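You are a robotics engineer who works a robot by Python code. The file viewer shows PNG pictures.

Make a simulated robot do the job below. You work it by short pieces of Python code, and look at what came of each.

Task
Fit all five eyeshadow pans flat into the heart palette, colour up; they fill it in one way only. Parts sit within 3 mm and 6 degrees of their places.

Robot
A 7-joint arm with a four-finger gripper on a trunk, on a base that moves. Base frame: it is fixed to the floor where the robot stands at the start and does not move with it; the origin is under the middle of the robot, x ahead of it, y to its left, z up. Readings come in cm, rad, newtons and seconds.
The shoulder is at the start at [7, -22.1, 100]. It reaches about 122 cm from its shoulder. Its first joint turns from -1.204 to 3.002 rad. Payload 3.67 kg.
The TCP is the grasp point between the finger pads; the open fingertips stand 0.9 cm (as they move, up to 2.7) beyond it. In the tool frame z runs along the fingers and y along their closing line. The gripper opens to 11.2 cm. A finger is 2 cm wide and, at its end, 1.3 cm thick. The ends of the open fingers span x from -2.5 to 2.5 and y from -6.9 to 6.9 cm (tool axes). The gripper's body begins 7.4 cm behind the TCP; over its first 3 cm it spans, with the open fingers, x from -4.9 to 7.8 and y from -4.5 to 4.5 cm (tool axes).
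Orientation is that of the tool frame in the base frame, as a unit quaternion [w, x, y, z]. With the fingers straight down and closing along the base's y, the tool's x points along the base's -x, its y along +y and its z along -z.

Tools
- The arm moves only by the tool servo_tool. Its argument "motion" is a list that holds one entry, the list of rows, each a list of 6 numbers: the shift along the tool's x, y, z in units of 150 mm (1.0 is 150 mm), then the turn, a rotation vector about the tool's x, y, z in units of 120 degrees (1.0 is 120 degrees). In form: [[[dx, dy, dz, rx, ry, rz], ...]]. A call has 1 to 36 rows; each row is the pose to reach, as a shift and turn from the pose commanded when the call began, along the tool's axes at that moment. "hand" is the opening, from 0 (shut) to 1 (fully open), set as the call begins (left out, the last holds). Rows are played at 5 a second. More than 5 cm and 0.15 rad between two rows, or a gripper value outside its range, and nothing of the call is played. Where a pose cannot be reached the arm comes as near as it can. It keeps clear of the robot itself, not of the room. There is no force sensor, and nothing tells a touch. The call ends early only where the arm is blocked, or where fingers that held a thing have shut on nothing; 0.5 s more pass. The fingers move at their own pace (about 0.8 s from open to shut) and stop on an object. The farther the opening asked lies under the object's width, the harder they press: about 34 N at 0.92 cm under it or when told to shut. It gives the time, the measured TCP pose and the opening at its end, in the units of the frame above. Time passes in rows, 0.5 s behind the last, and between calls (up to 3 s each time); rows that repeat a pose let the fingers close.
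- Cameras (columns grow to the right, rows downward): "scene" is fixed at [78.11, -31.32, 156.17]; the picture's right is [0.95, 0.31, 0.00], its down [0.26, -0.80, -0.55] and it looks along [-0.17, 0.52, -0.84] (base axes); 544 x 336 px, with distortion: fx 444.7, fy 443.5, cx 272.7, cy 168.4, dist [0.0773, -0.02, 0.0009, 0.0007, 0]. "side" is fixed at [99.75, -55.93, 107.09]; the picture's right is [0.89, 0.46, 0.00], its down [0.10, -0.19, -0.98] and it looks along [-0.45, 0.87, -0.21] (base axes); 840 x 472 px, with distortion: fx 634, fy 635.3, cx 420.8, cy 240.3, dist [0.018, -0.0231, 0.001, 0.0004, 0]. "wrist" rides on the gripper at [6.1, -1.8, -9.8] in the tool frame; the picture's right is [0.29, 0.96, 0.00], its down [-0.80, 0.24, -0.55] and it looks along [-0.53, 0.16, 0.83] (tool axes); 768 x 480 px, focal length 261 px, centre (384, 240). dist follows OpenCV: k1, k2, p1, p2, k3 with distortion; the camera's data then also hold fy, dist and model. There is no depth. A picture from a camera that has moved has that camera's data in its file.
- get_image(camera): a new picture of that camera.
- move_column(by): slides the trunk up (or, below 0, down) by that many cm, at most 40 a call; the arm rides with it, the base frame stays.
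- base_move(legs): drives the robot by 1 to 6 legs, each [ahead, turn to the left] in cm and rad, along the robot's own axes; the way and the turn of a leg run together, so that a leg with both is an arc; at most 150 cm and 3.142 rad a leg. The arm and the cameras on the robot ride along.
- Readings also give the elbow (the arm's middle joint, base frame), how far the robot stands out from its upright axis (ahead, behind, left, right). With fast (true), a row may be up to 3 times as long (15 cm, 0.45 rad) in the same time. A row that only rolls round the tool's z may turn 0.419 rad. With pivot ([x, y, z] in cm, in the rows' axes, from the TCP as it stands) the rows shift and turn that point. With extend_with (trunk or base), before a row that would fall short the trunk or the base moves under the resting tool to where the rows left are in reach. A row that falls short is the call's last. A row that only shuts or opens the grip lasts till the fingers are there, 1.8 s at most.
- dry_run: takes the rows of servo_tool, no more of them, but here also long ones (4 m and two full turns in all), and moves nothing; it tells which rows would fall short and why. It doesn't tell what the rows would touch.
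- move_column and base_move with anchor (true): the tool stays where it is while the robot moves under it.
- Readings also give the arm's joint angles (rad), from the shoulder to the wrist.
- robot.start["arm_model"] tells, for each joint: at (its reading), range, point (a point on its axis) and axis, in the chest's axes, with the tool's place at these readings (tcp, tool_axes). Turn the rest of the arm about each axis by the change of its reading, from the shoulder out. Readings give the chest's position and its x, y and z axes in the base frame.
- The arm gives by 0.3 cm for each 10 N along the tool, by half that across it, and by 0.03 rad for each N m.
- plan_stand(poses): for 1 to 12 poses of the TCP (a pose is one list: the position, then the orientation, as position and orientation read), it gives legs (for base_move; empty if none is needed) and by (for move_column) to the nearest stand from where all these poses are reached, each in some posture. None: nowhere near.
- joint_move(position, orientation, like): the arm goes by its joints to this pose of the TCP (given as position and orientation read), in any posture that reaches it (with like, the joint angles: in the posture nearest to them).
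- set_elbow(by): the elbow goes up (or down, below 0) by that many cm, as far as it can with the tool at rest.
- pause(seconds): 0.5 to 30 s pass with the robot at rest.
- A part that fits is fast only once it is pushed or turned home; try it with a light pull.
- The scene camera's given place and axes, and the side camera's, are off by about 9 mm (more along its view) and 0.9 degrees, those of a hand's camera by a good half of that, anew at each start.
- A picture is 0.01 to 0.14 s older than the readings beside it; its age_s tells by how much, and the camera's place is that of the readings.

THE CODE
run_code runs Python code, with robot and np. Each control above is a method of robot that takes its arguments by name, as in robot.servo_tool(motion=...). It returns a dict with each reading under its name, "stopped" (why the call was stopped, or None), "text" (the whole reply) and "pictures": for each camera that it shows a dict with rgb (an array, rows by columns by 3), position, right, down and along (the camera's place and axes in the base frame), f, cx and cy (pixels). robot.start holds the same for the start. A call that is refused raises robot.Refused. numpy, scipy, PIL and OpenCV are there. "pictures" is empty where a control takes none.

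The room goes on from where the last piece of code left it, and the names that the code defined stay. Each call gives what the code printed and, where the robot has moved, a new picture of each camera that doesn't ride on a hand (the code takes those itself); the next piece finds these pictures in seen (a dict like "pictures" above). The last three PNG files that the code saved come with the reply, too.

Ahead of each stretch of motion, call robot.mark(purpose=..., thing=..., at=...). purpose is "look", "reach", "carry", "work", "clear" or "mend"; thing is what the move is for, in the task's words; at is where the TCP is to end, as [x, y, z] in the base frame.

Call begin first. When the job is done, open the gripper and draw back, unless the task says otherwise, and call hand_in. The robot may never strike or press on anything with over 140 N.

Request:
begin()

```text
The code runs in /workdir/runs/start0.
time_s: 0.0
position: [50.84, 17.47, 100.93]
orientation: [0.001, 0.001, 1.0, 0.0]
grip_width: 11.19
joint angles: [2.861, -0.126, 0.775, 1.92, -0.134, -0.939, 0.855]
elbow: [23.69, -13.15, 148.69]
trunk travel left (down, up): [-44.8, 39.2]
robot x, y, heading: [0.13, 0.08, 0.005]
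stands out: [57.7, 28.0, 30.0, 30.0]
chest position: [0.01, 0.01, 99.93]
chest axes: [[1.0, 0.0, -0.0001], [0.0, 1.0, 0.0001], [0.0001, -0.0001, 1.0]]
at 0 s; pictures: scene, side
```

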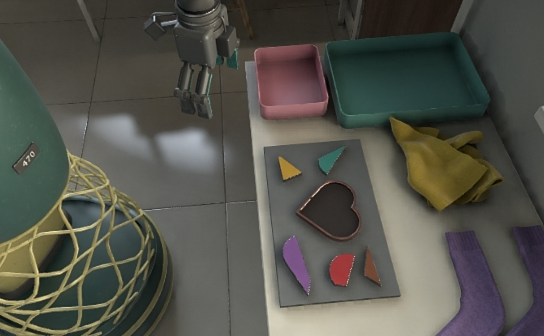

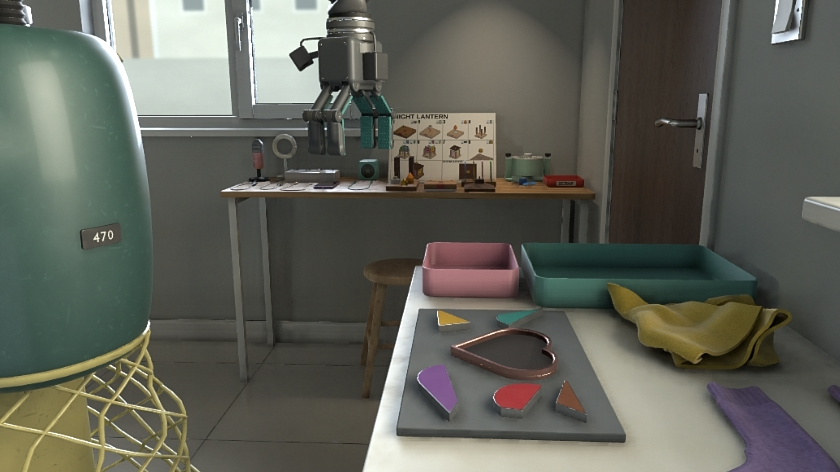

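```python
import cv2, json
from PIL import Image
print({k:(v if k not in('pictures',) else list(v)) for k,v in robot.start.items()})
P={}
for c in ['scene','side','wrist']:
    r=robot.get_image(camera=c)
    P[c]=r['pictures'][c]
    print(c,{k:v for k,v in P[c].items() if k!='rgb'})
Image.fromarray(P['scene']['rgb'][130:315,250:410]).resize((960,1110),Image.BICUBIC).save('a.png')
Image.fromarray(P['side']['rgb'][295:450,385:635]).resize((1500,930),Image.BICUBIC).save('b.png')
Image.fromarray(P['wrist']['rgb']).save('c.png')
```

```text
{'stopped': None, 'text': 'time_s: 0.0\nposition: [50.84, 17.47, 100.93]\norientation: [0.001, 0.001, 1.0, 0.0]\ngrip_width: 11.19\njoint angles: [2.861, -0.126, 0.775, 1.92, -0.134, -0.939, 0.855]\nelbow: [23.69, -13.15, 148.69]\ntrunk travel left (down, up): [-44.8, 39.2]\nrobot x, y, heading: [0.13, 0.08, 0.005]\nstands out: [57.7, 28.0, 30.0, 30.0]\nchest position: [0.01, 0.01, 99.93]\nchest axes: [[1.0, 0.0, -0.0001], [0.0, 1.0, 0.0001], [0.0001, -0.0001, 1.0]]', 'time_s': 0.0, 'position': [50.84, 17.47, 100.93], 'orientation': [0.001, 0.001, 1.0, 0.0], 'grip_width': 11.19, 'joint angles': [2.861, -0.126, 0.775, 1.92, -0.134, -0.939, 0.855], 'elbow': [23.69, -13.15, 148.69], 'trunk travel left (down, up)': [-44.8, 39.2], 'robot x, y, heading': [0.13, 0.08, 0.005], 'stands out': [57.7, 28.0, 30.0, 30.0], 'chest position': [0.01, 0.01, 99.93], 'chest axes': [[1.0, 0.0, -0.0001], [0.0, 1.0, 0.0001], [0.0001, -0.0001, 1.0]], 'pictures': ['scene', 'wrist', 'side'], 'arm_model': {'at': [2.86129, -0.12531, 0.77493, 1.91899, -0.13387, -0.93934, 0.85573], 'range': [[-1.15192, 2.96706], [-0.40143, 2.56563], [-2.56563, 2.56563], [0.03491, 2.51327], [-2.86234, 2.86234], [-2.00713, 2.00713], [-3.00197, 3.00197]], 'point': [[6.99, -13.61, 0.01],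 [6.99, -22.14, 0.01], [11.27, -20.19, 14.88], [23.68, -13.1, 48.56], [33.57, -2.44, 42.42], [50.84, 17.47, 23.16], [50.84, 17.47, 17.66]], 'axis': [[0.0, -1.0, 0.0001], [0.961, 0.0, -0.2766], [0.2744, 0.1251, 0.9534], [-0.697, 0.7089, 0.1076], [0.529, 0.6098, -0.5902], [0.7554, -0.6553, 0.0001], [0.0003, 0.0001, -1.0]], 'slides': [False, False, False, False, False, False, False], 'tcp': [50.85, 17.47, 1.01], 'tool_axes': [[-1.0, -0.0005, -0.0003], [-0.0005, 1.0, 0.0001], [0.0003, 0.0001, -1.0]]}}
scene {'position': array([ 78.11, -31.32, 156.17]), 'right': array([0.9495, 0.3136, 0.    ]), 'down': array([ 0.2628, -0.7958, -0.5456]), 'along': array([-0.1711,  0.5181, -0.838 ]), 'f': 444.7, 'cx': 272.7, 'cy': 168.4, 'fy': 443.5, 'dist': array([ 0.0773, -0.02  ,  0.0009,  0.0007,  0.    ]), 'model': 'radial', 'age_s': 0.09}
side {'position': array([ 99.75, -55.93, 107.09]), 'right': array([0.8898, 0.4564, 0.    ]), 'down': array([ 0.0973, -0.1897, -0.977 ]), 'along': array([-0.4459,  0.8693, -0.2132]), 'f': 634.0, 'cx': 420.8, 'cy': 240.3, 'fy': 635.3, 'dist': array([ 0.018 , -0.0231,  0.001 ,  0.0004,  0.    ]), 'model': 'radial', 'age_s': 0.086}
wrist {'position': array([ 44.73,  15.61, 110.72]), 'right': array([-0.2888,  0.9575, -0.001 ]), 'down': array([0.7967, 0.2409, 0.5543]), 'along': array([ 0.531 ,  0.1592, -0.8323]), 'f': 261.2, 'cx': 384.0, 'cy': 240.0, 'age_s': 0.035}
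at 0 s; pictures: a.png, b.png, c.png
```

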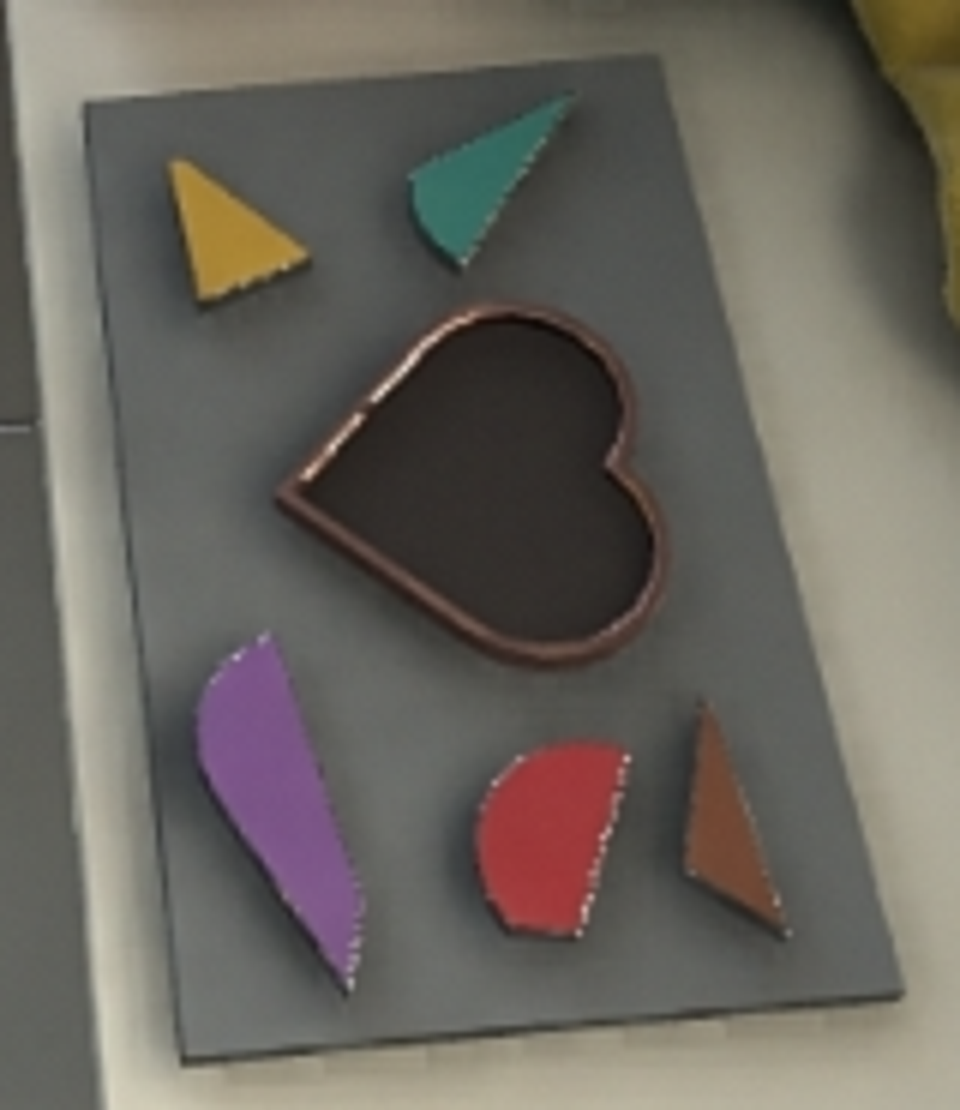

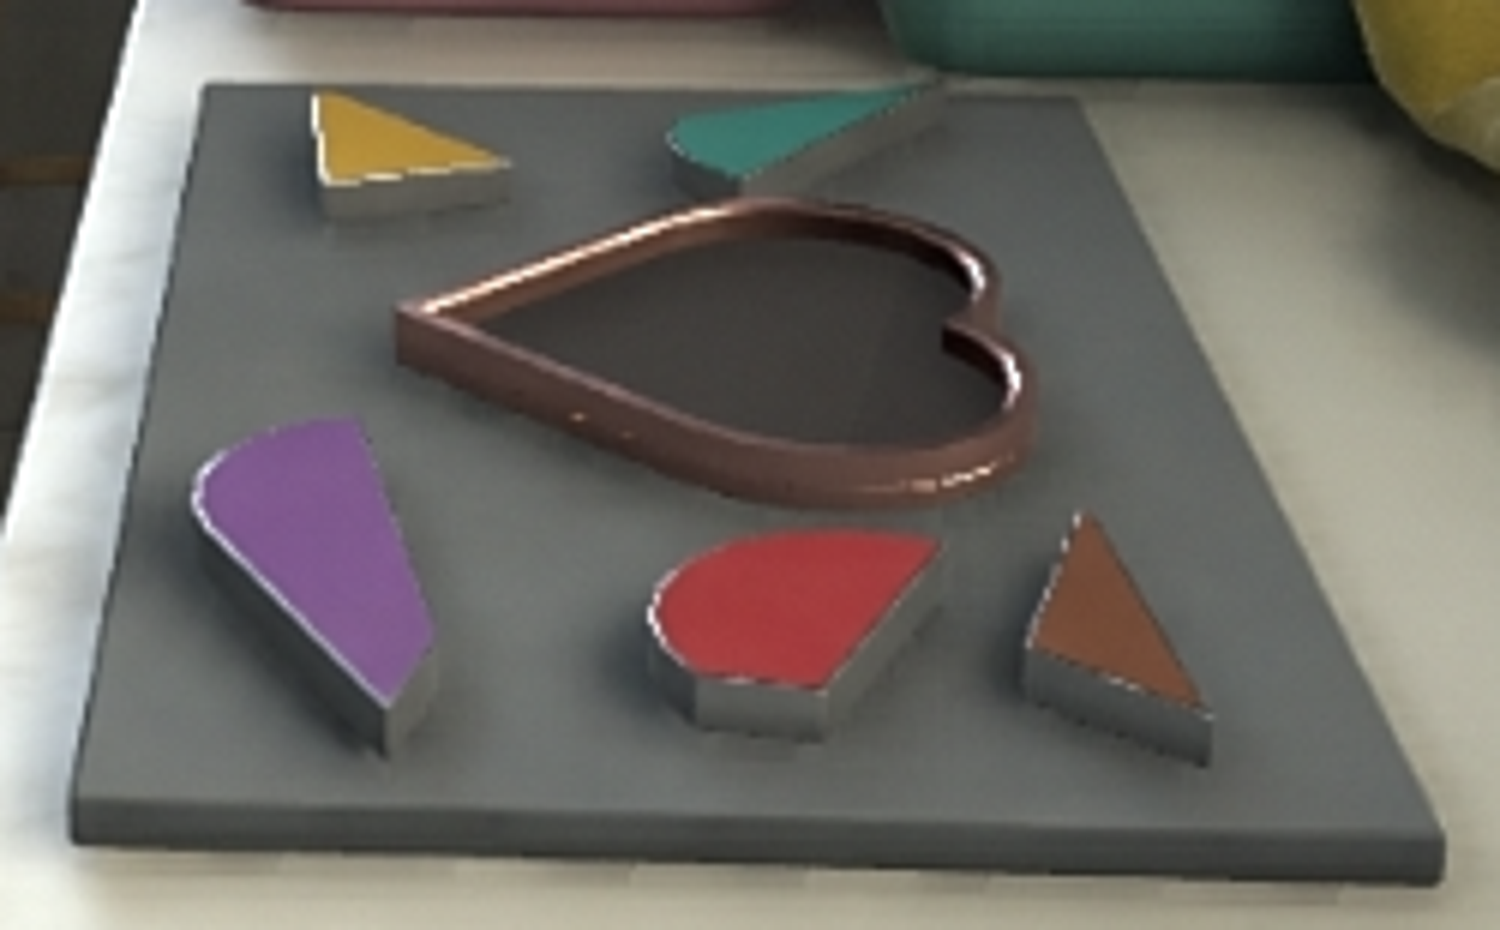

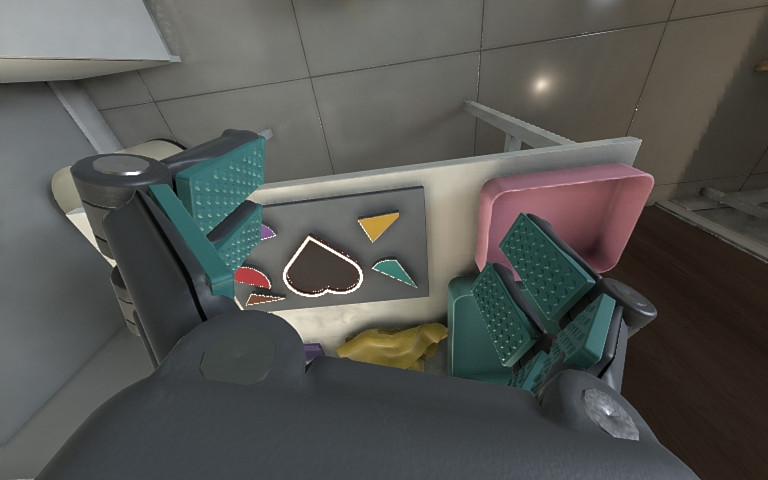

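```python
import pickle
pickle.dump(P,open('P0.pkl','wb'))
def crop(img,x0,y0,x1,y1,s,fn):
    Image.fromarray(img[y0:y1,x0:x1]).resize(((x1-x0)*s,(y1-y0)*s),Image.BICUBIC).save(fn)
crop(P['wrist']['rgb'],220,175,440,325,7,'a.png')
crop(P['side']['rgb'],270,0,420,170,6,'b.png')
crop(P['wrist']['rgb'],0,0,768,480,2,'c.png')
```

```text
at 0 s; pictures: a.png, b.png, c.png
```

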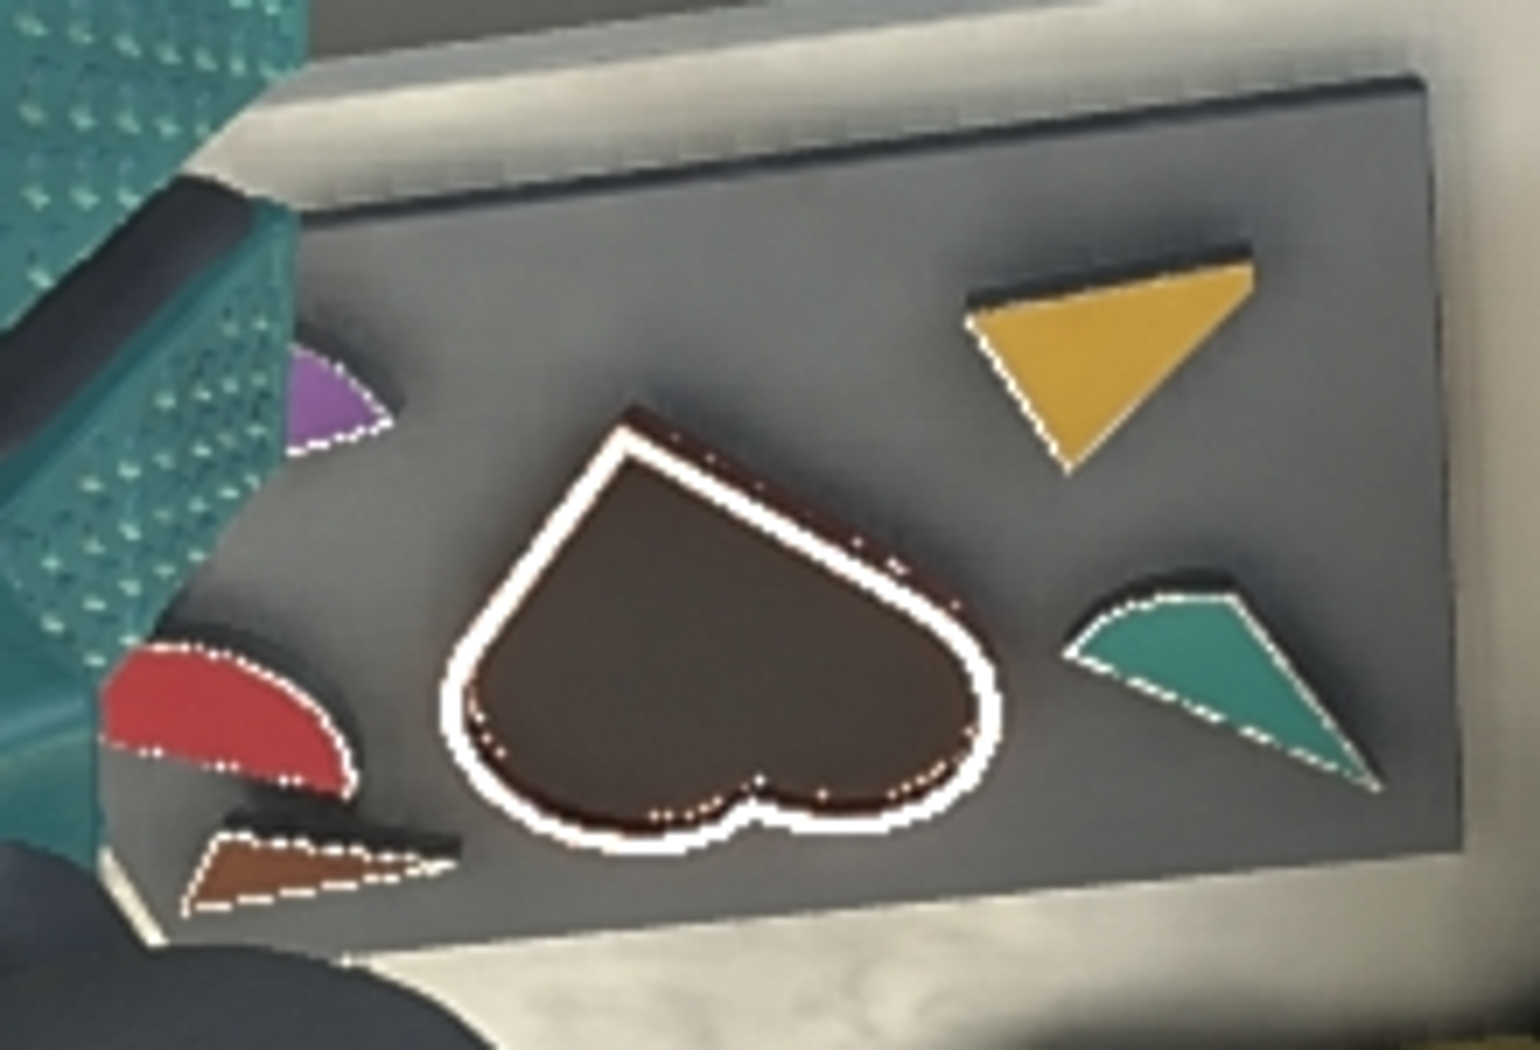

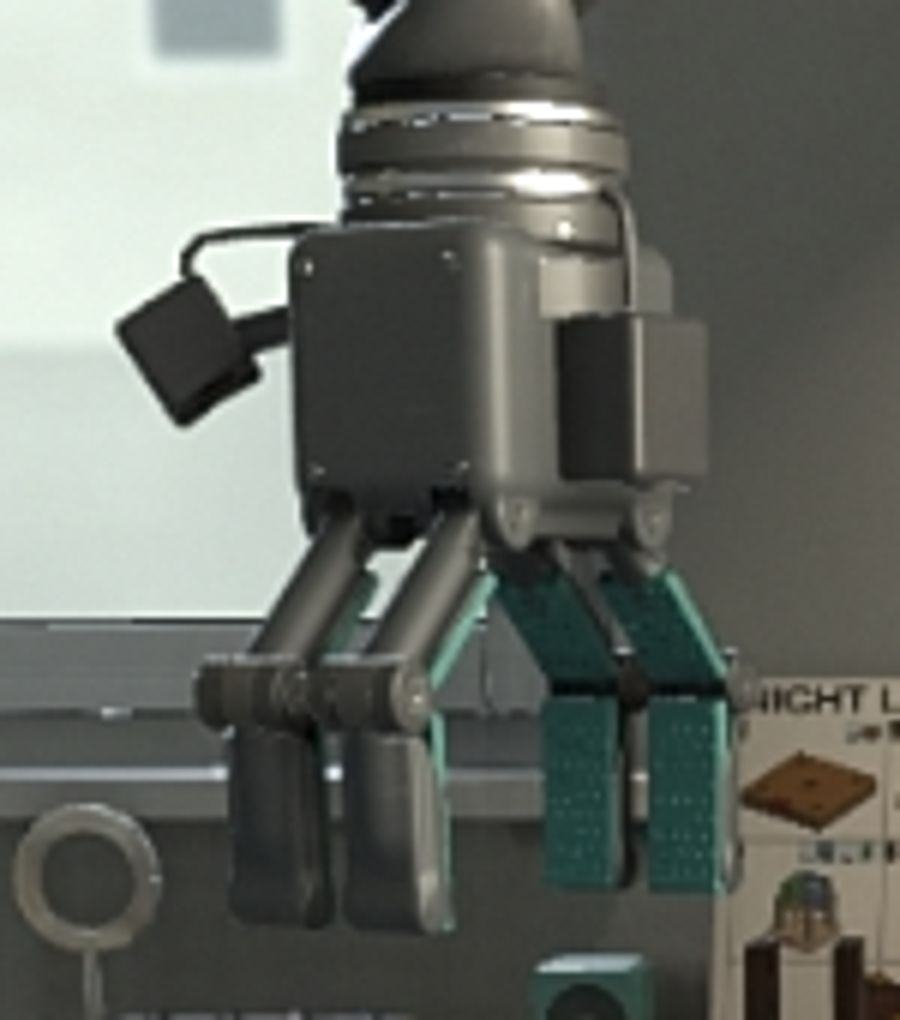

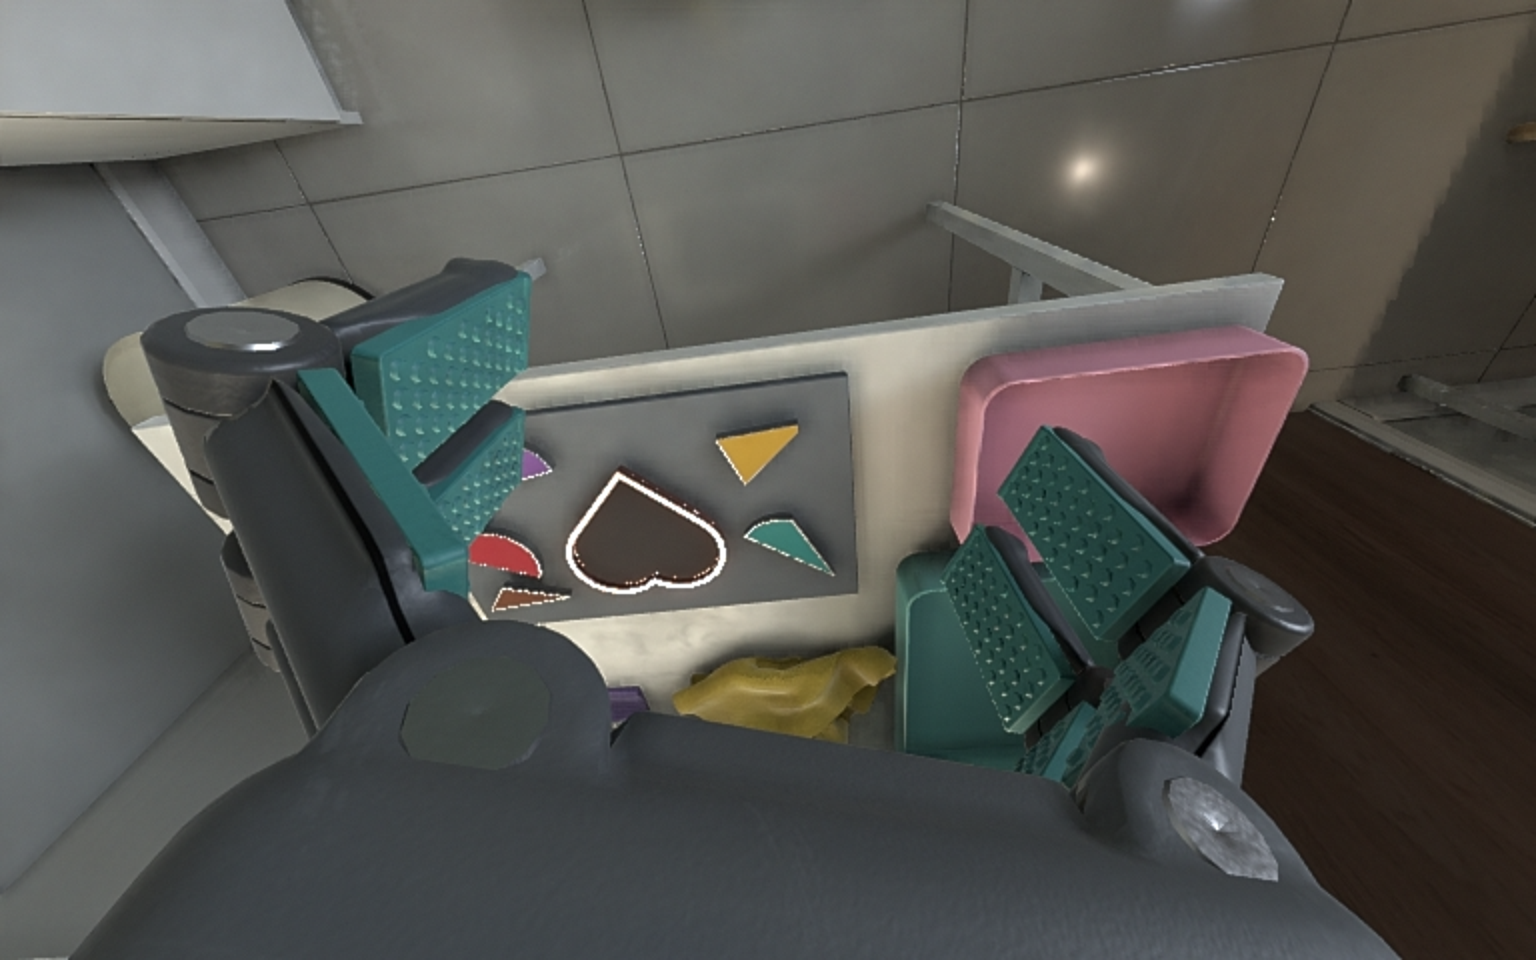

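```python
from scipy.spatial.transform import Rotation as Rot
from scipy.optimize import least_squares
def cam_of(p):
    R=np.stack([p['right'],p['down'],p['along']],1).astype(float)
    U,_,Vt=np.linalg.svd(R); R=U@Vt
    return dict(c=np.array(p['position'],float),R=R,fx=p['f'],fy=p.get('fy',p['f']),cx=p['cx'],cy=p['cy'],dist=np.array(p.get('dist',np.zeros(5)),float))
def adj(cam,d):
    c=dict(cam); c['c']=cam['c']+cam['R']@d[:3]; c['R']=cam['R']@Rot.from_rotvec(d[3:6]).as_matrix(); return c
def proj(cam,X):
    X=np.asarray(X,float); q=(X-cam['c'])@cam['R']
    x=q[...,0]/q[...,2]; y=q[...,1]/q[...,2]; k1,k2,p1,p2,k3=cam['dist']; r2=x*x+y*y
    g=1+k1*r2+k2*r2*r2
    xd=x*g+2*p1*x*y+p2*(r2+2*x*x); yd=y*g+p1*(r2+2*y*y)+2*p2*x*y
    return np.stack([cam['fx']*xd+cam['cx'],cam['fy']*yd+cam['cy']],-1)
def ray(cam,uv):
    uv=np.asarray(uv,float).reshape(-1,1,2)
    K=np.array([[cam['fx'],0,cam['cx']],[0,cam['fy'],cam['cy']],[0,0,1]])
    n=cv2.undistortPoints(uv,K,cam['dist']).reshape(-1,2)
    return np.c_[n,np.ones(len(n))]@cam['R'].T
def back(cam,uv,z):
    d=ray(cam,uv); t=(z-cam['c'][2])/d[:,2]; return cam['c']+d*t[:,None]
C0={k:cam_of(P[k]) for k in P}
cr={'scene':(250,130,6),'side':(385,295,6),'wrist':(220,175,7)}
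raw={'mA':[(85,103),(205,86),(1424,90)],'mB':[(659,55),(1078,98),(1462,850)],'mC':[(903,990),(1444,836),None],'mD':[(183,1057),(74,800),None],
'Y1':[(200,301),(325,184),(966,318)],'Y2':[(311,258),(511,162),(1068,473)],'Y3':[(168,163),(313,94),(1253,261)],'Y4':[(184,158),(333,92),(1255,287)],
'T1':[(575,92),(945,80),(1383,790)],'T2':[(461,266),(742,180),(1064,655)],'T3':[(410,178),None,(1234,595)],
'P1':[(270,632),(358,420),(395,422)],'P2':[(349,992),(388,708),None],'P3':[(364,905),(436,635),None],
'R1':[(630,755),(944,540),(350,800)],'R2':[(580,936),(826,688),None],'R3':[(508,926),(697,679),None],
'B1':[(702,698),(1085,510),(459,862)],'B2':[(688,872),(1028,648),(222,833)],'B3':[(789,937),(1212,714),(183,914)],
'h':[(276,492),(397,308),(624,424)]}
names=list(raw); cams=['scene','side','wrist']
obs=[(i,j,np.array(cr[c][:2])+np.array(raw[n][j])/cr[c][2]) for i,n in enumerate(names) for j,c in enumerate(cams) if raw[n][j] is not None]
def unpack(x):
    cs=[adj(C0[c],x[6*j:6*j+6]) for j,c in enumerate(cams)]
    zm,zp,zh=x[18:21]; XY=x[21:].reshape(-1,2)
    Z=np.array([zm if n[0]=='m' else zh if n=='h' else zp for n in names])
    return cs,np.c_[XY,Z]
def res(x):
    cs,X=unpack(x); r=[(proj(cs[j],X[i])-uv)/0.4 for i,j,uv in obs]
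    s=np.array([.5,.5,.8,.009,.009,.009]); 
    return np.r_[np.concatenate(r),x[:6]/s,x[6:12]/s,x[12:18]/s/0.55]
x0=np.r_[np.zeros(18),75,76,76,np.concatenate([back(C0['scene'],np.array(cr['scene'][:2])+np.array(raw[n][0])/6,76)[0,:2] for n in names])]
s=least_squares(res,x0); cs,X=unpack(s.x)
np.set_printoptions(precision=3,suppress=True,linewidth=150)
print(s.x[:21],np.sqrt(np.mean(s.fun**2)))
print(np.sqrt(np.diag(np.linalg.inv(s.jac.T@s.jac)))[:25])
for n,p in zip(names,X): print(n,p)
C1=dict(zip(cams,cs)); X1=dict(zip(names,X)); zm,zp,zh=s.x[18:21]
def ortho(img,cam,z,x0,x1,y0,y1,ppc):
    # picture: right = +x, up = +y
    xs=x0+(np.arange(int((x1-x0)*ppc))+.5)/ppc; ys=y1-(np.arange(int((y1-y0)*ppc))+.5)/ppc
    G=np.stack(np.meshgrid(xs,ys),-1); G=np.concatenate([G,np.full(G.shape[:2]+(1,),z)],-1)
    uv=(proj(cam,G)-.5).astype(np.float32)
    return cv2.remap(img,uv[...,0],uv[...,1],cv2.INTER_CUBIC)
for c,f in zip(cams,'abc'):
    Image.fromarray(ortho(P[c]['rgb'],C1[c],zp,56,92,-12,32,25)).save(f+'.png')
```

```text
[-0.01  -0.45   0.253  0.013 -0.002 -0.007 -0.118  0.15  -0.438 -0.005 -0.007  0.003 -0.064  0.017  0.078 -0.002 -0.001  0.003 75.764 76.899 77.071] 0.6579240501624195
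[0.383 0.395 0.533 0.004 0.005 0.004 0.335 0.336 0.602 0.002 0.004 0.002 0.266 0.249 0.341 0.004 0.004 0.003 0.416 0.405 0.403 0.306 0.337 0.366
 0.401]
mA [57.051 25.036 75.764]
mB [76.981 34.012 75.764]
mC [91.564  1.451 75.764]
mD [71.668 -7.529 75.764]
Y1 [64.16  17.318 76.899]
Y2 [67.377 20.418 76.899]
Y3 [61.188 22.705 76.899]
Y4 [61.679 22.961 76.899]
T1 [74.514 30.612 76.899]
T2 [72.502 21.732 76.899]
T3 [69.662 25.004 76.899]
P1 [70.327  5.932 76.899]
P2 [75.829 -4.418 76.899]
P3 [75.492 -1.728 76.899]
R1 [82.13   5.648 76.899]
R2 [81.972 -0.505 76.899]
R3 [79.907 -1.027 76.899]
B1 [83.919  8.329 76.899]
B2 [84.548  2.464 76.899]
B3 [87.853  1.524 76.899]
h [68.895 10.821 77.071]
at 0 s; pictures: a.png, b.png, c.png
```

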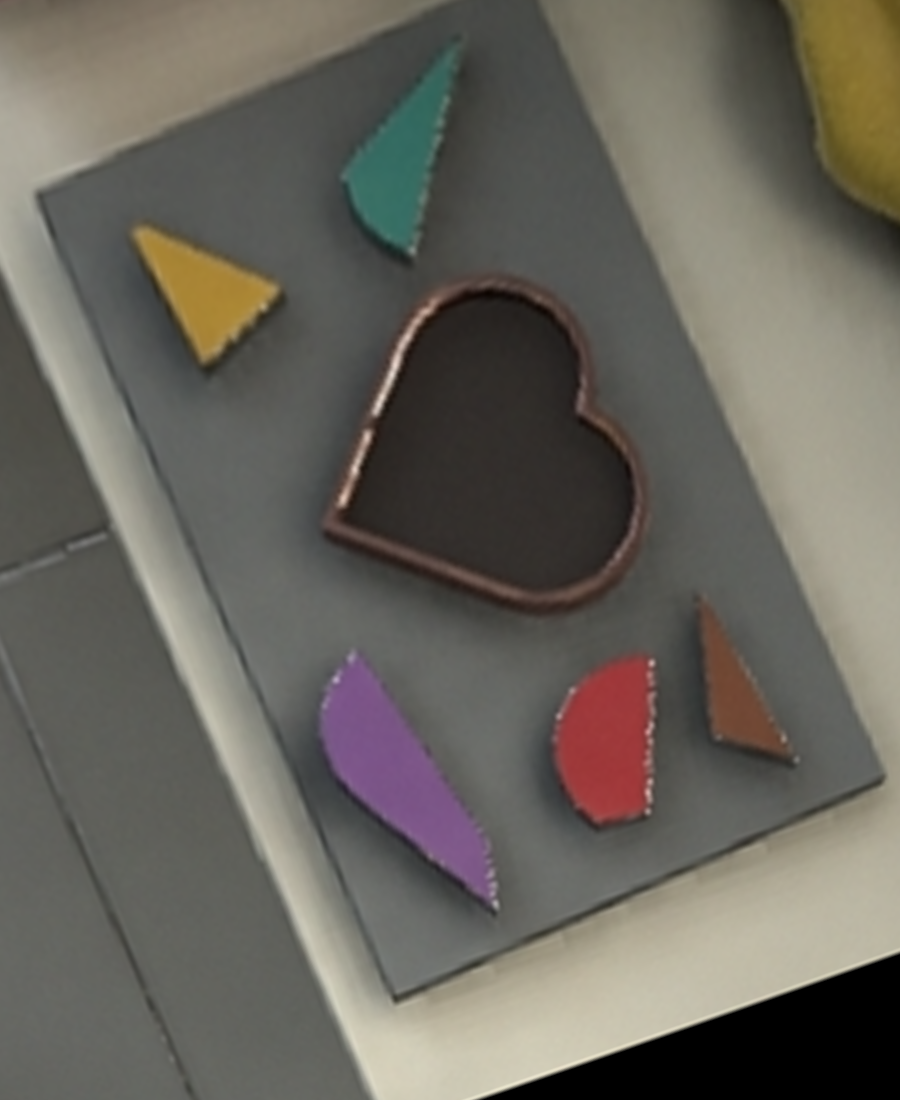

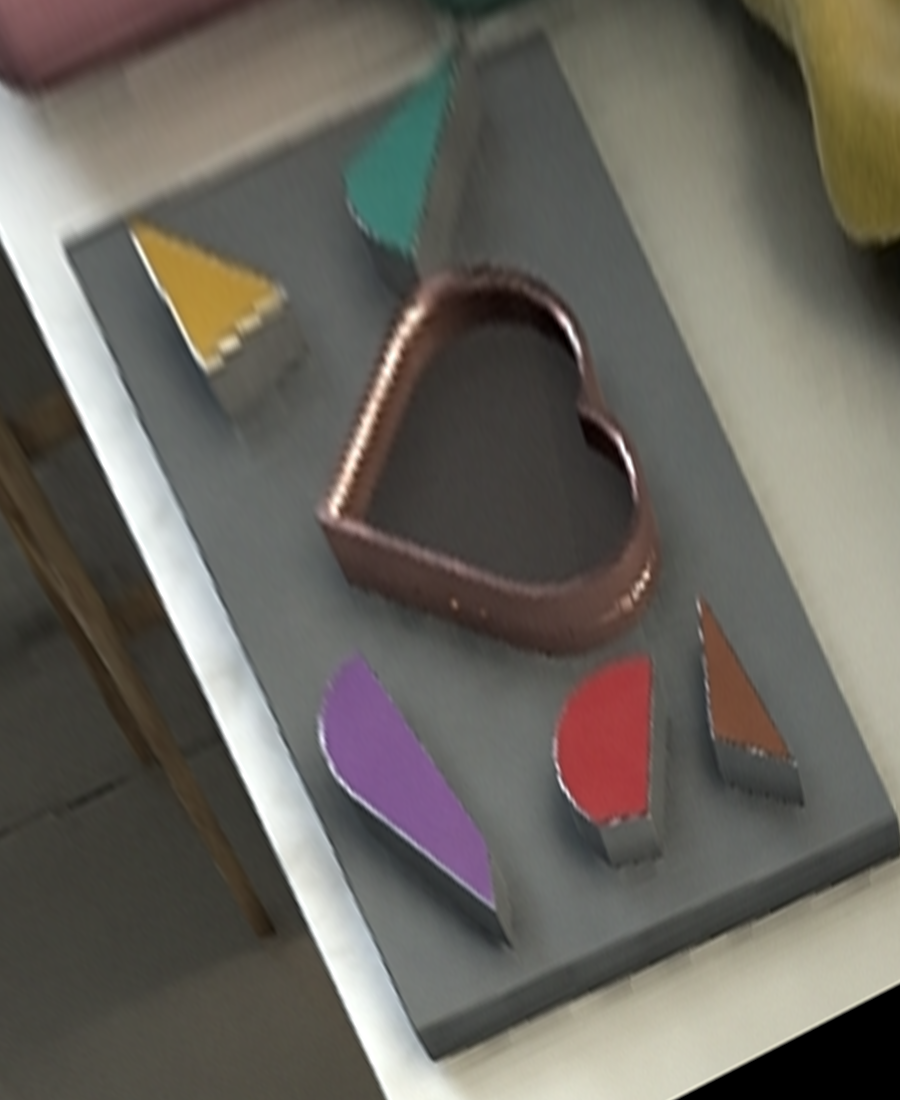

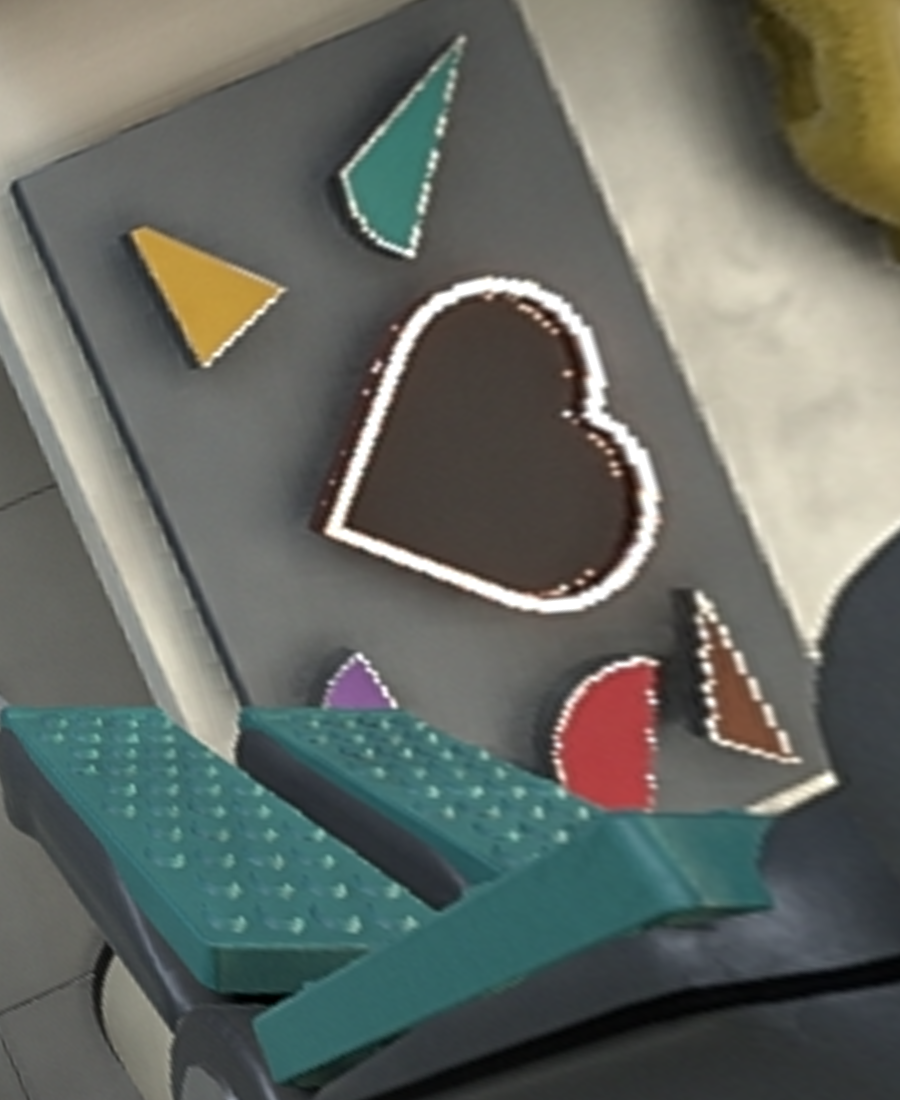

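```python
def avg_img(c,n=8):
    ps=[robot.get_image(camera=c)['pictures'][c] for _ in range(n)]
    a=np.stack([p['rgb'].astype(float) for p in ps]); p=dict(ps[-1]); p['rgb']=np.clip(a.mean(0)+.5,0,255).astype(np.uint8); p['sd']=a.std(0).mean(); return p
A0={c:avg_img(c) for c in cams}
print([A0[c]['sd'] for c in cams])
def gam(im,g=0.7): return (255*(im/255.)**g).astype(np.uint8)
ims=[ortho(A0[c]['rgb'],C1[c],zh,67,84,6,23,45) for c in cams]
Image.fromarray(gam(np.hstack([ims[0],ims[2]]))).save('a.png')
crop(gam(A0['side']['rgb']),445,320,565,385,12,'b.png')
crop(gam(A0['side']['rgb']),480,372,600,430,12,'c.png')
```

```text
[np.float64(0.6907425813757722), np.float64(0.7472550913258388), np.float64(3.104670823880991)]
at 0 s; pictures: a.png, b.png, c.png
```

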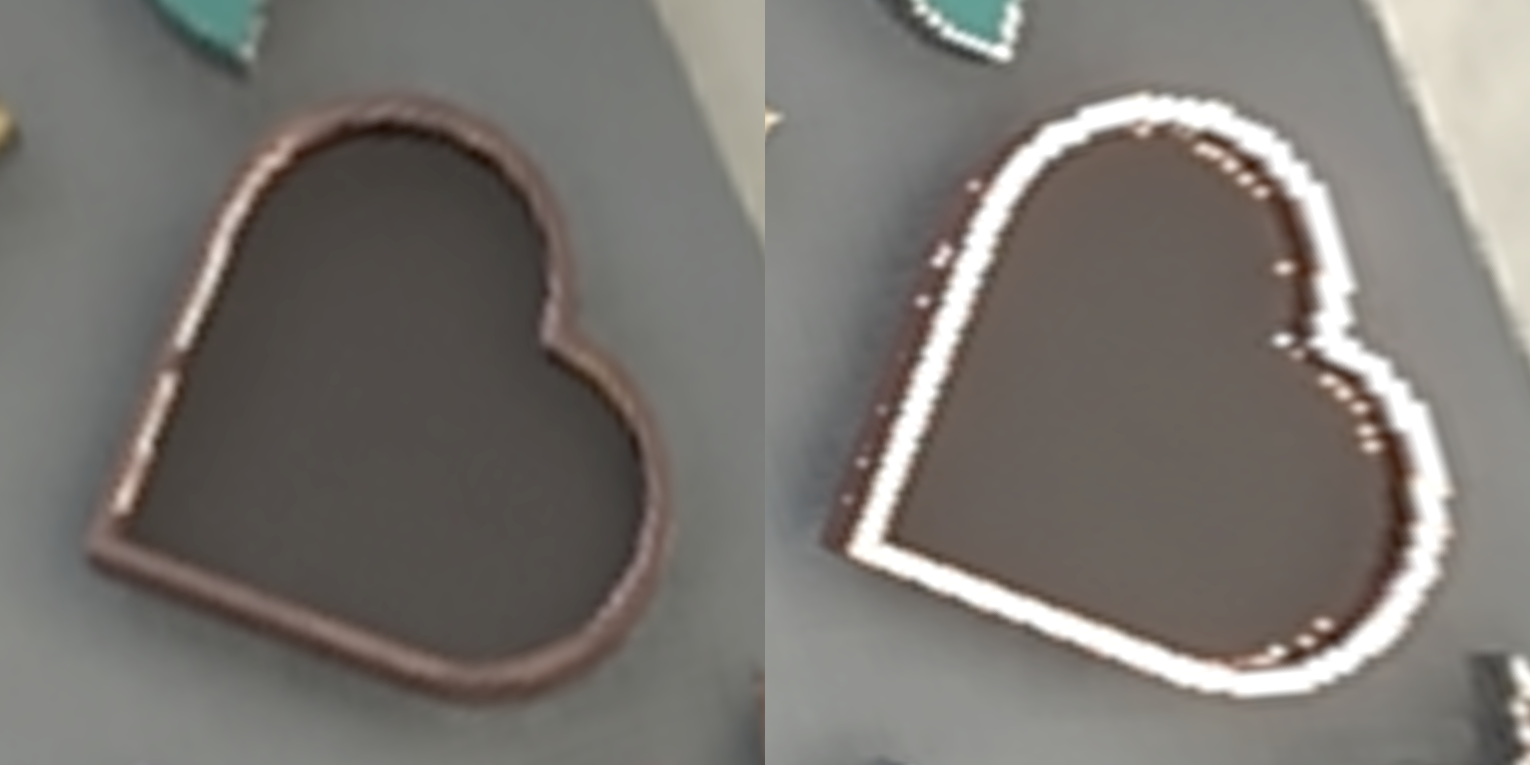

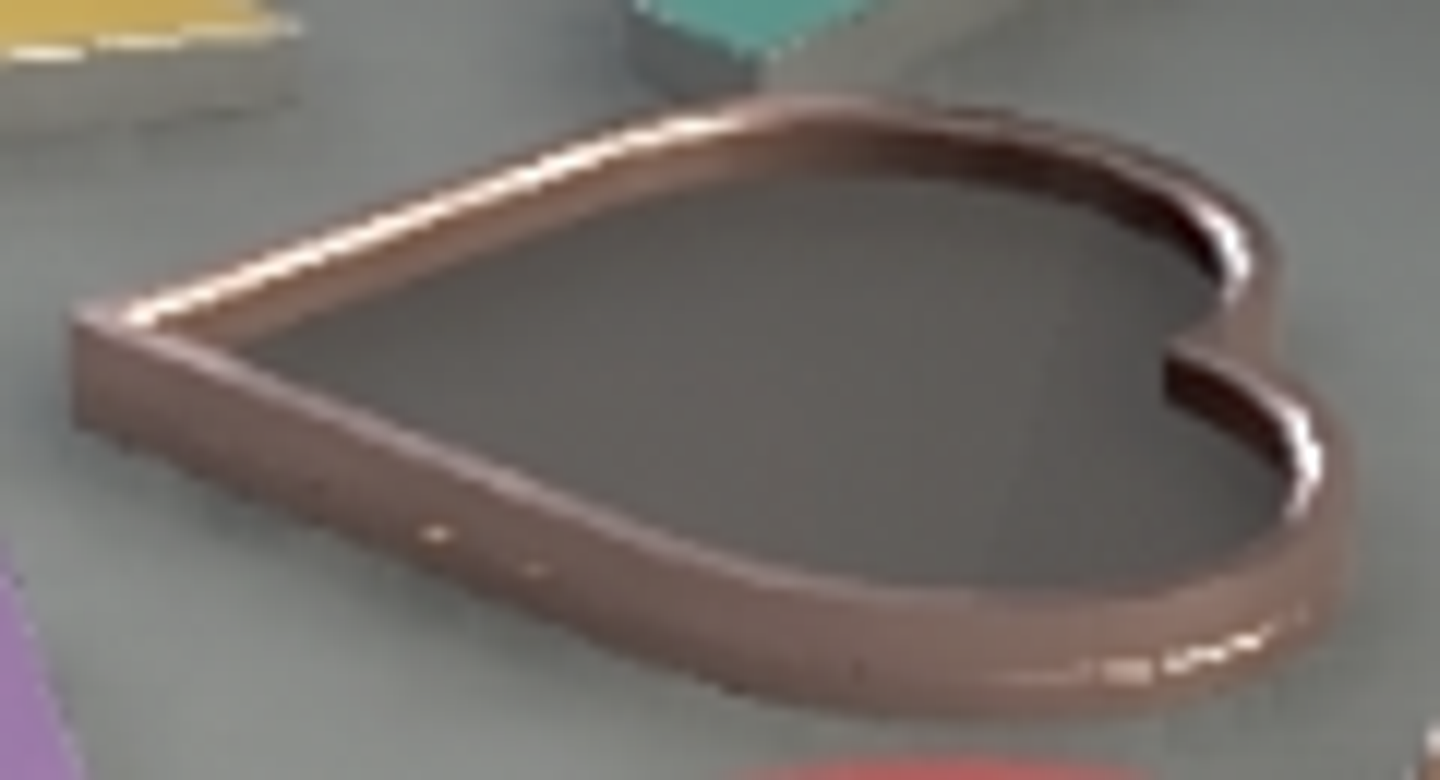

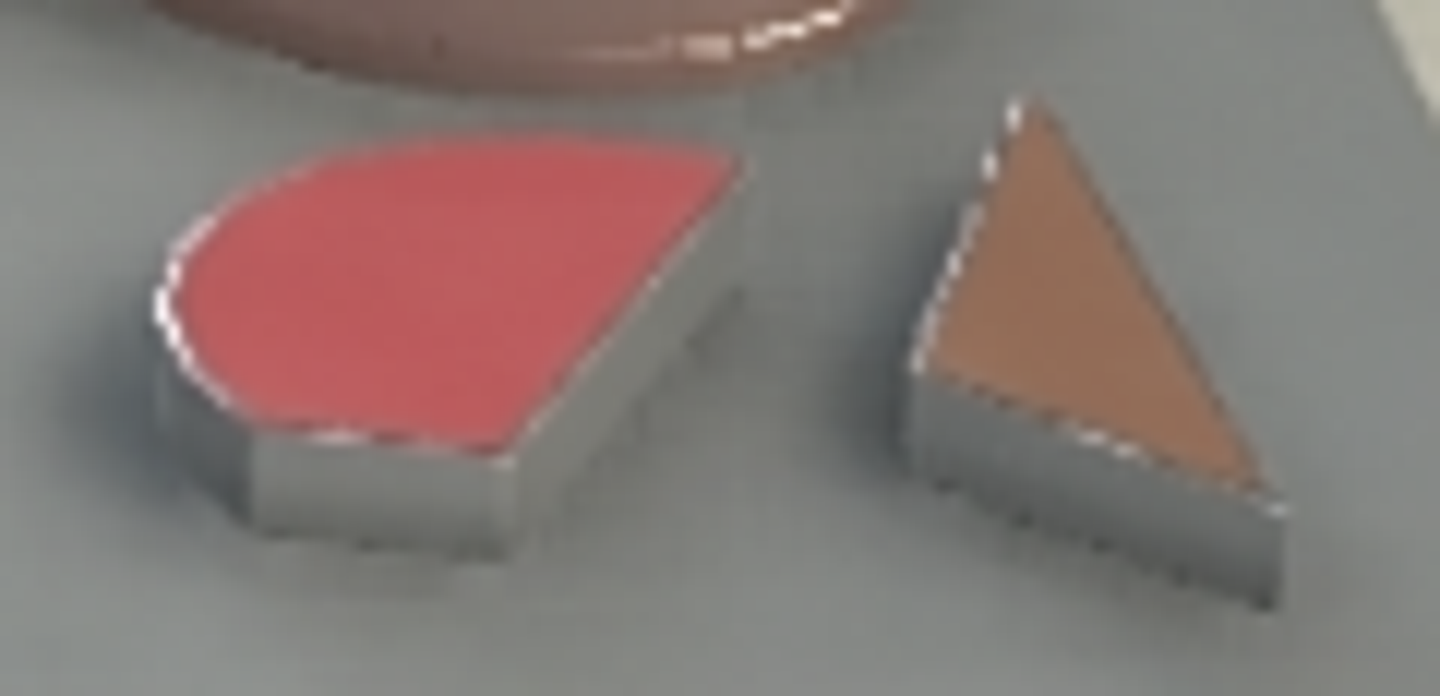

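```python
def heart(par,off=0,n=40):
    # tip x,y, axis angle, lobe centre along (a), lobe centre across (b), radius r ; off = outward offset. CCW
    tx,ty,th,a,b,r=par
    al=np.arctan2(b,a)+np.arcsin(r/np.hypot(a,b)); R=r+off
    tip=np.array([-off/np.sin(al),0]); a0=-al-np.pi/2; a1=np.arcsin(b/R)
    t=np.linspace(a0,a1,n); arc=np.c_[a+R*np.cos(t),-b+R*np.sin(t)]
    line=tip+(arc[0]-tip)*np.linspace(0,1,25)[:-1,None]
    h=np.r_[line,arc]; full=np.r_[h,(h*[1,-1])[::-1][1:-1]]
    return full@R2(th).T+[tx,ty]
def R2(t): return np.array([[np.cos(t),-np.sin(t)],[np.sin(t),np.cos(t)]])
def sdist(poly,pts):
    a=poly; b=np.roll(poly,-1,0); d=b-a; w=pts[:,None]-a[None]
    t=np.clip((w*d).sum(-1)/(d*d).sum(-1),0,1); D=np.linalg.norm(w-t[...,None]*d,axis=-1).min(1)
    y=pts[:,1:2]; c=((a[:,1]>y)!=(b[:,1]>y))&(pts[:,0:1]<a[:,0]+(y-a[:,1])*d[:,0]/(d[:,1]+1e-12))
    return np.where(c.sum(1)%2==1,-D,D)
def dens(poly,step=.15):
    return np.concatenate([a+(b-a)*np.linspace(0,1,max(1,int(np.linalg.norm(b-a)/step))+1)[:-1,None] for a,b in zip(poly,np.roll(poly,-1,0))])
def area_c(p):
    q=np.roll(p,-1,0); c=p[:,0]*q[:,1]-q[:,0]*p[:,1]; A=c.sum()/2; return A,((p+q)*c[:,None]).sum(0)/6/A
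m=(ims[2].min(2)>245).astype(np.uint8); nl,lab,st,_=cv2.connectedComponentsWithStats(m); k=1+st[1:,4].argmax()
yy,xx=np.nonzero(lab==k); pts=np.c_[67+(xx+.5)/45,23-(yy+.5)/45][::20]
sh=least_squares(lambda p:sdist(heart(p,0.33),pts),[69.8,11.1,.42,7.5,2.7,3.6]); hp=sh.x; print(hp,area_c(heart(hp)))
def o2w(l): return np.array([(56+x/25,32-y/25) for x,y in l])
def arc(p,q,r,n=10): # CCW arc from p to q
    d=q-p; L=np.linalg.norm(d); c=(p+q)/2+np.array([-d[1],d[0]])/L*np.sqrt(max(r*r-L*L/4,0))
    a0=np.arctan2(*(p-c)[::-1]); da=2*np.arcsin(min(1,L/2/r)); t=a0+np.linspace(0,da,n); return c+r*np.c_[np.cos(t),np.sin(t)]
g=lambda n:X1[n][:2]
poly={'yellow':np.array([g('Y1'),g('Y2'),g('Y4'),g('Y3')]),
'teal':np.r_[[g('T1')],arc(g('T3'),g('T2'),3.5)],
'purple':np.r_[[g('P2'),g('P3')],arc(g('P1'),o2w([(348,787)])[0],3.5)],
'red':np.r_[[g('R2')],arc(g('R1'),g('R3'),3.6,16)],
'brown':np.array([g('B1'),g('B2'),g('B3')])}
im=ortho(A0['scene']['rgb'],C1['scene'],zp,56,92,-12,32,25).copy()
for k,p in list(poly.items())+[('h',heart(hp))]:
    print(k,area_c(p)); cv2.polylines(im,[np.int32(np.c_[(p[:,0]-56)*25,(32-p[:,1])*25]*16)],True,(255,255,0),1,cv2.LINE_AA,4)
Image.fromarray(im).save('a.png')
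```

```text
[69.604 10.985  0.422  7.841  2.62   3.677] (np.float64(97.02895875699136), array([75.86, 13.79]))
yellow (np.float64(14.62339449952026), array([64.165, 20.321]))
teal (np.float64(18.094562111524965), array([72.06 , 25.466]))
purple (np.float64(27.446750305303738), array([71.985,  0.976]))
red (np.float64(21.104050141788285), array([80.329,  2.291]))
brown (np.float64(9.394602875577391), array([85.44 ,  4.106]))
h (np.float64(97.02895875699136), array([75.86, 13.79]))
at 0 s; pictures: a.png
```

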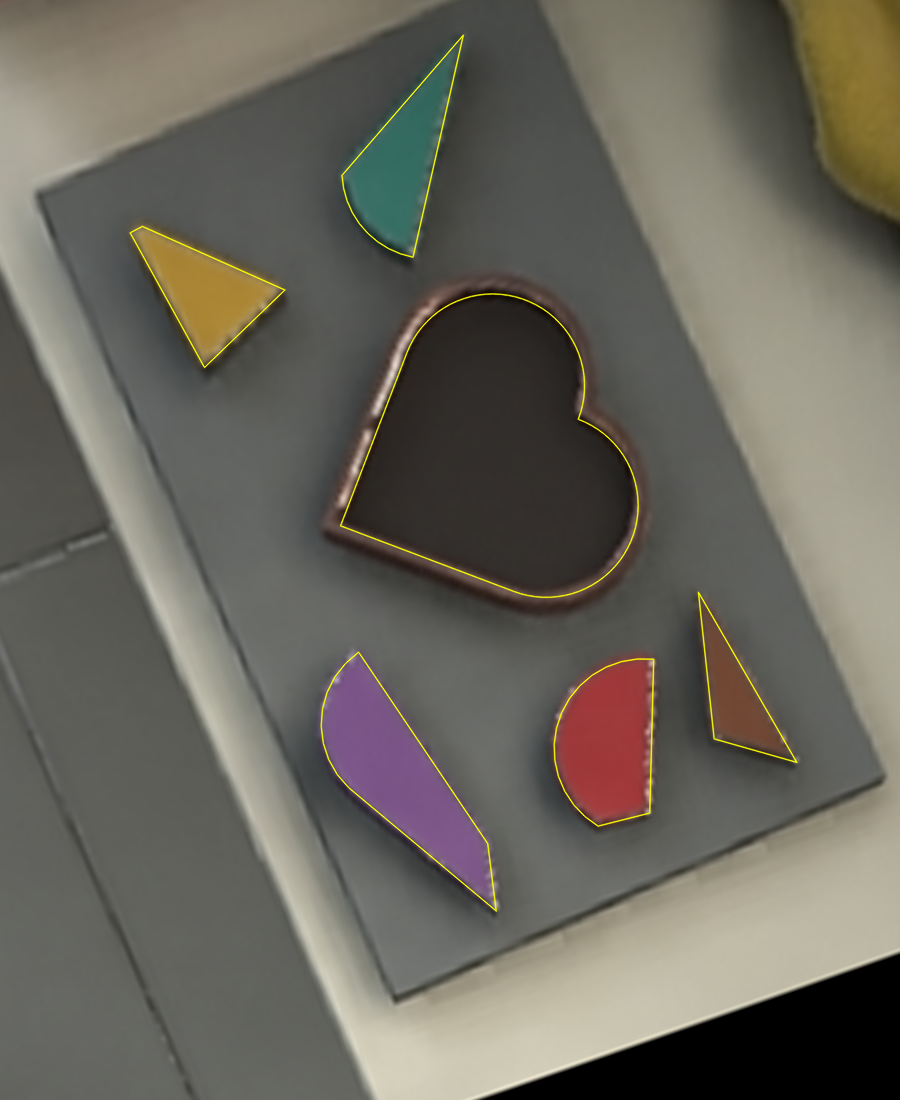

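```python
keys=['purple','teal','red','yellow','brown']
cen={k:area_c(poly[k])[1] for k in keys}
loc={k:poly[k]-cen[k] for k in keys}
def place(k,q,L=None): return (L or loc)[k]@R2(q[2]).T+q[:2]
def H(u,v): return np.array([u,v])@R2(hp[2]).T+hp[:2]
def two(k,a,b,A,B):
    th=np.arctan2(*(B-A)[::-1])-np.arctan2(*(b-a)[::-1]); th=(th+np.pi)%(2*np.pi)-np.pi
    return np.r_[A-R2(th)@(a-cen[k]),th]
q0={'purple':two('purple',g('P2'),g('P3'),H(.2,.05),H(5,.05)),'teal':two('teal',g('T3'),g('T1'),H(10.3,.05),H(5,.05)),
'red':two('red',g('R3'),g('R2'),H(10.3,-.05),H(5,-.05)),'brown':two('brown',g('B3'),g('B1'),H(.2,-.05),H(5,-.05)),
'yellow':two('yellow',g('Y1'),g('Y2'),H(2.7,-2.55),H(5.7,-5.55))}
def packres(x,gap):
    ps=[place(k,x[3*i:3*i+3]) for i,k in enumerate(keys)]; ds=[DN[k]@R2(x[3*i+2]).T+x[3*i:3*i+2] for i,k in enumerate(keys)]
    r=[]
    for i in range(5):
        r.append(np.maximum(0,gap+sdist(HP,ds[i])))
        for j in range(5):
            if i!=j: r.append(.707*np.maximum(0,gap-sdist(ps[j],ds[i])))
    return np.concatenate(r)
DN={k:dens(loc[k],.3) for k in keys}; HP=heart(hp)
sp=least_squares(packres,np.concatenate([q0[k] for k in keys]),args=(.25,))
Q={k:sp.x[3*i:3*i+3] for i,k in enumerate(keys)}
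col=dict(purple=(150,80,170),teal=(40,150,140),red=(200,50,50),yellow=(220,180,50),brown=(140,80,40))
def drawlay(ps,fn,extra=[]):
    im=np.full((1020,1020,3),255,np.uint8); f=lambda p:np.int32(np.c_[(p[:,0]-67)*60,(23-p[:,1])*60]*16)
    for k,p in ps.items(): cv2.fillPoly(im,[f(p)],col[k],cv2.LINE_AA,4)
    for e in [HP]+extra: cv2.polylines(im,[f(e)],True,(0,0,0),1,cv2.LINE_AA,4)
    Image.fromarray(im).save(fn)
drawlay({k:place(k,Q[k]) for k in keys},'a.png')
for k in keys:
    d=dens(place(k,Q[k])); print(k,Q[k],np.degrees(Q[k][2]),-sdist(HP,d).max(),[round(sdist(place(j,Q[j]),d).min(),2) for j in keys if j!=k])
```

```text
purple [73.576 16.235 -1.21 ] -69.31263191061603 -0.13442864495202167 [np.float64(0.04), np.float64(3.68), np.float64(0.53), np.float64(-0.76)]
teal [76.769 15.858  2.784] 159.48843656390898 0.0043936436899380035 [np.float64(0.04), np.float64(0.61), np.float64(0.17), np.float64(-0.66)]
red [79.001 11.18  -3.512] -201.22872216569303 0.06586255922562859 [np.float64(3.68), np.float64(0.61), np.float64(0.12), np.float64(1.34)]
yellow [75.624 11.611 -1.563] -89.52823971938098 -0.2418363784359132 [np.float64(0.53), np.float64(0.17), np.float64(0.12), np.float64(-0.0)]
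brown [72.485 12.891 -1.679] -96.20623817831502 -0.1799988284664292 [np.float64(-1.11), np.float64(-0.73), np.float64(1.34), np.float64(-0.02)]
at 0 s; pictures: a.png
```

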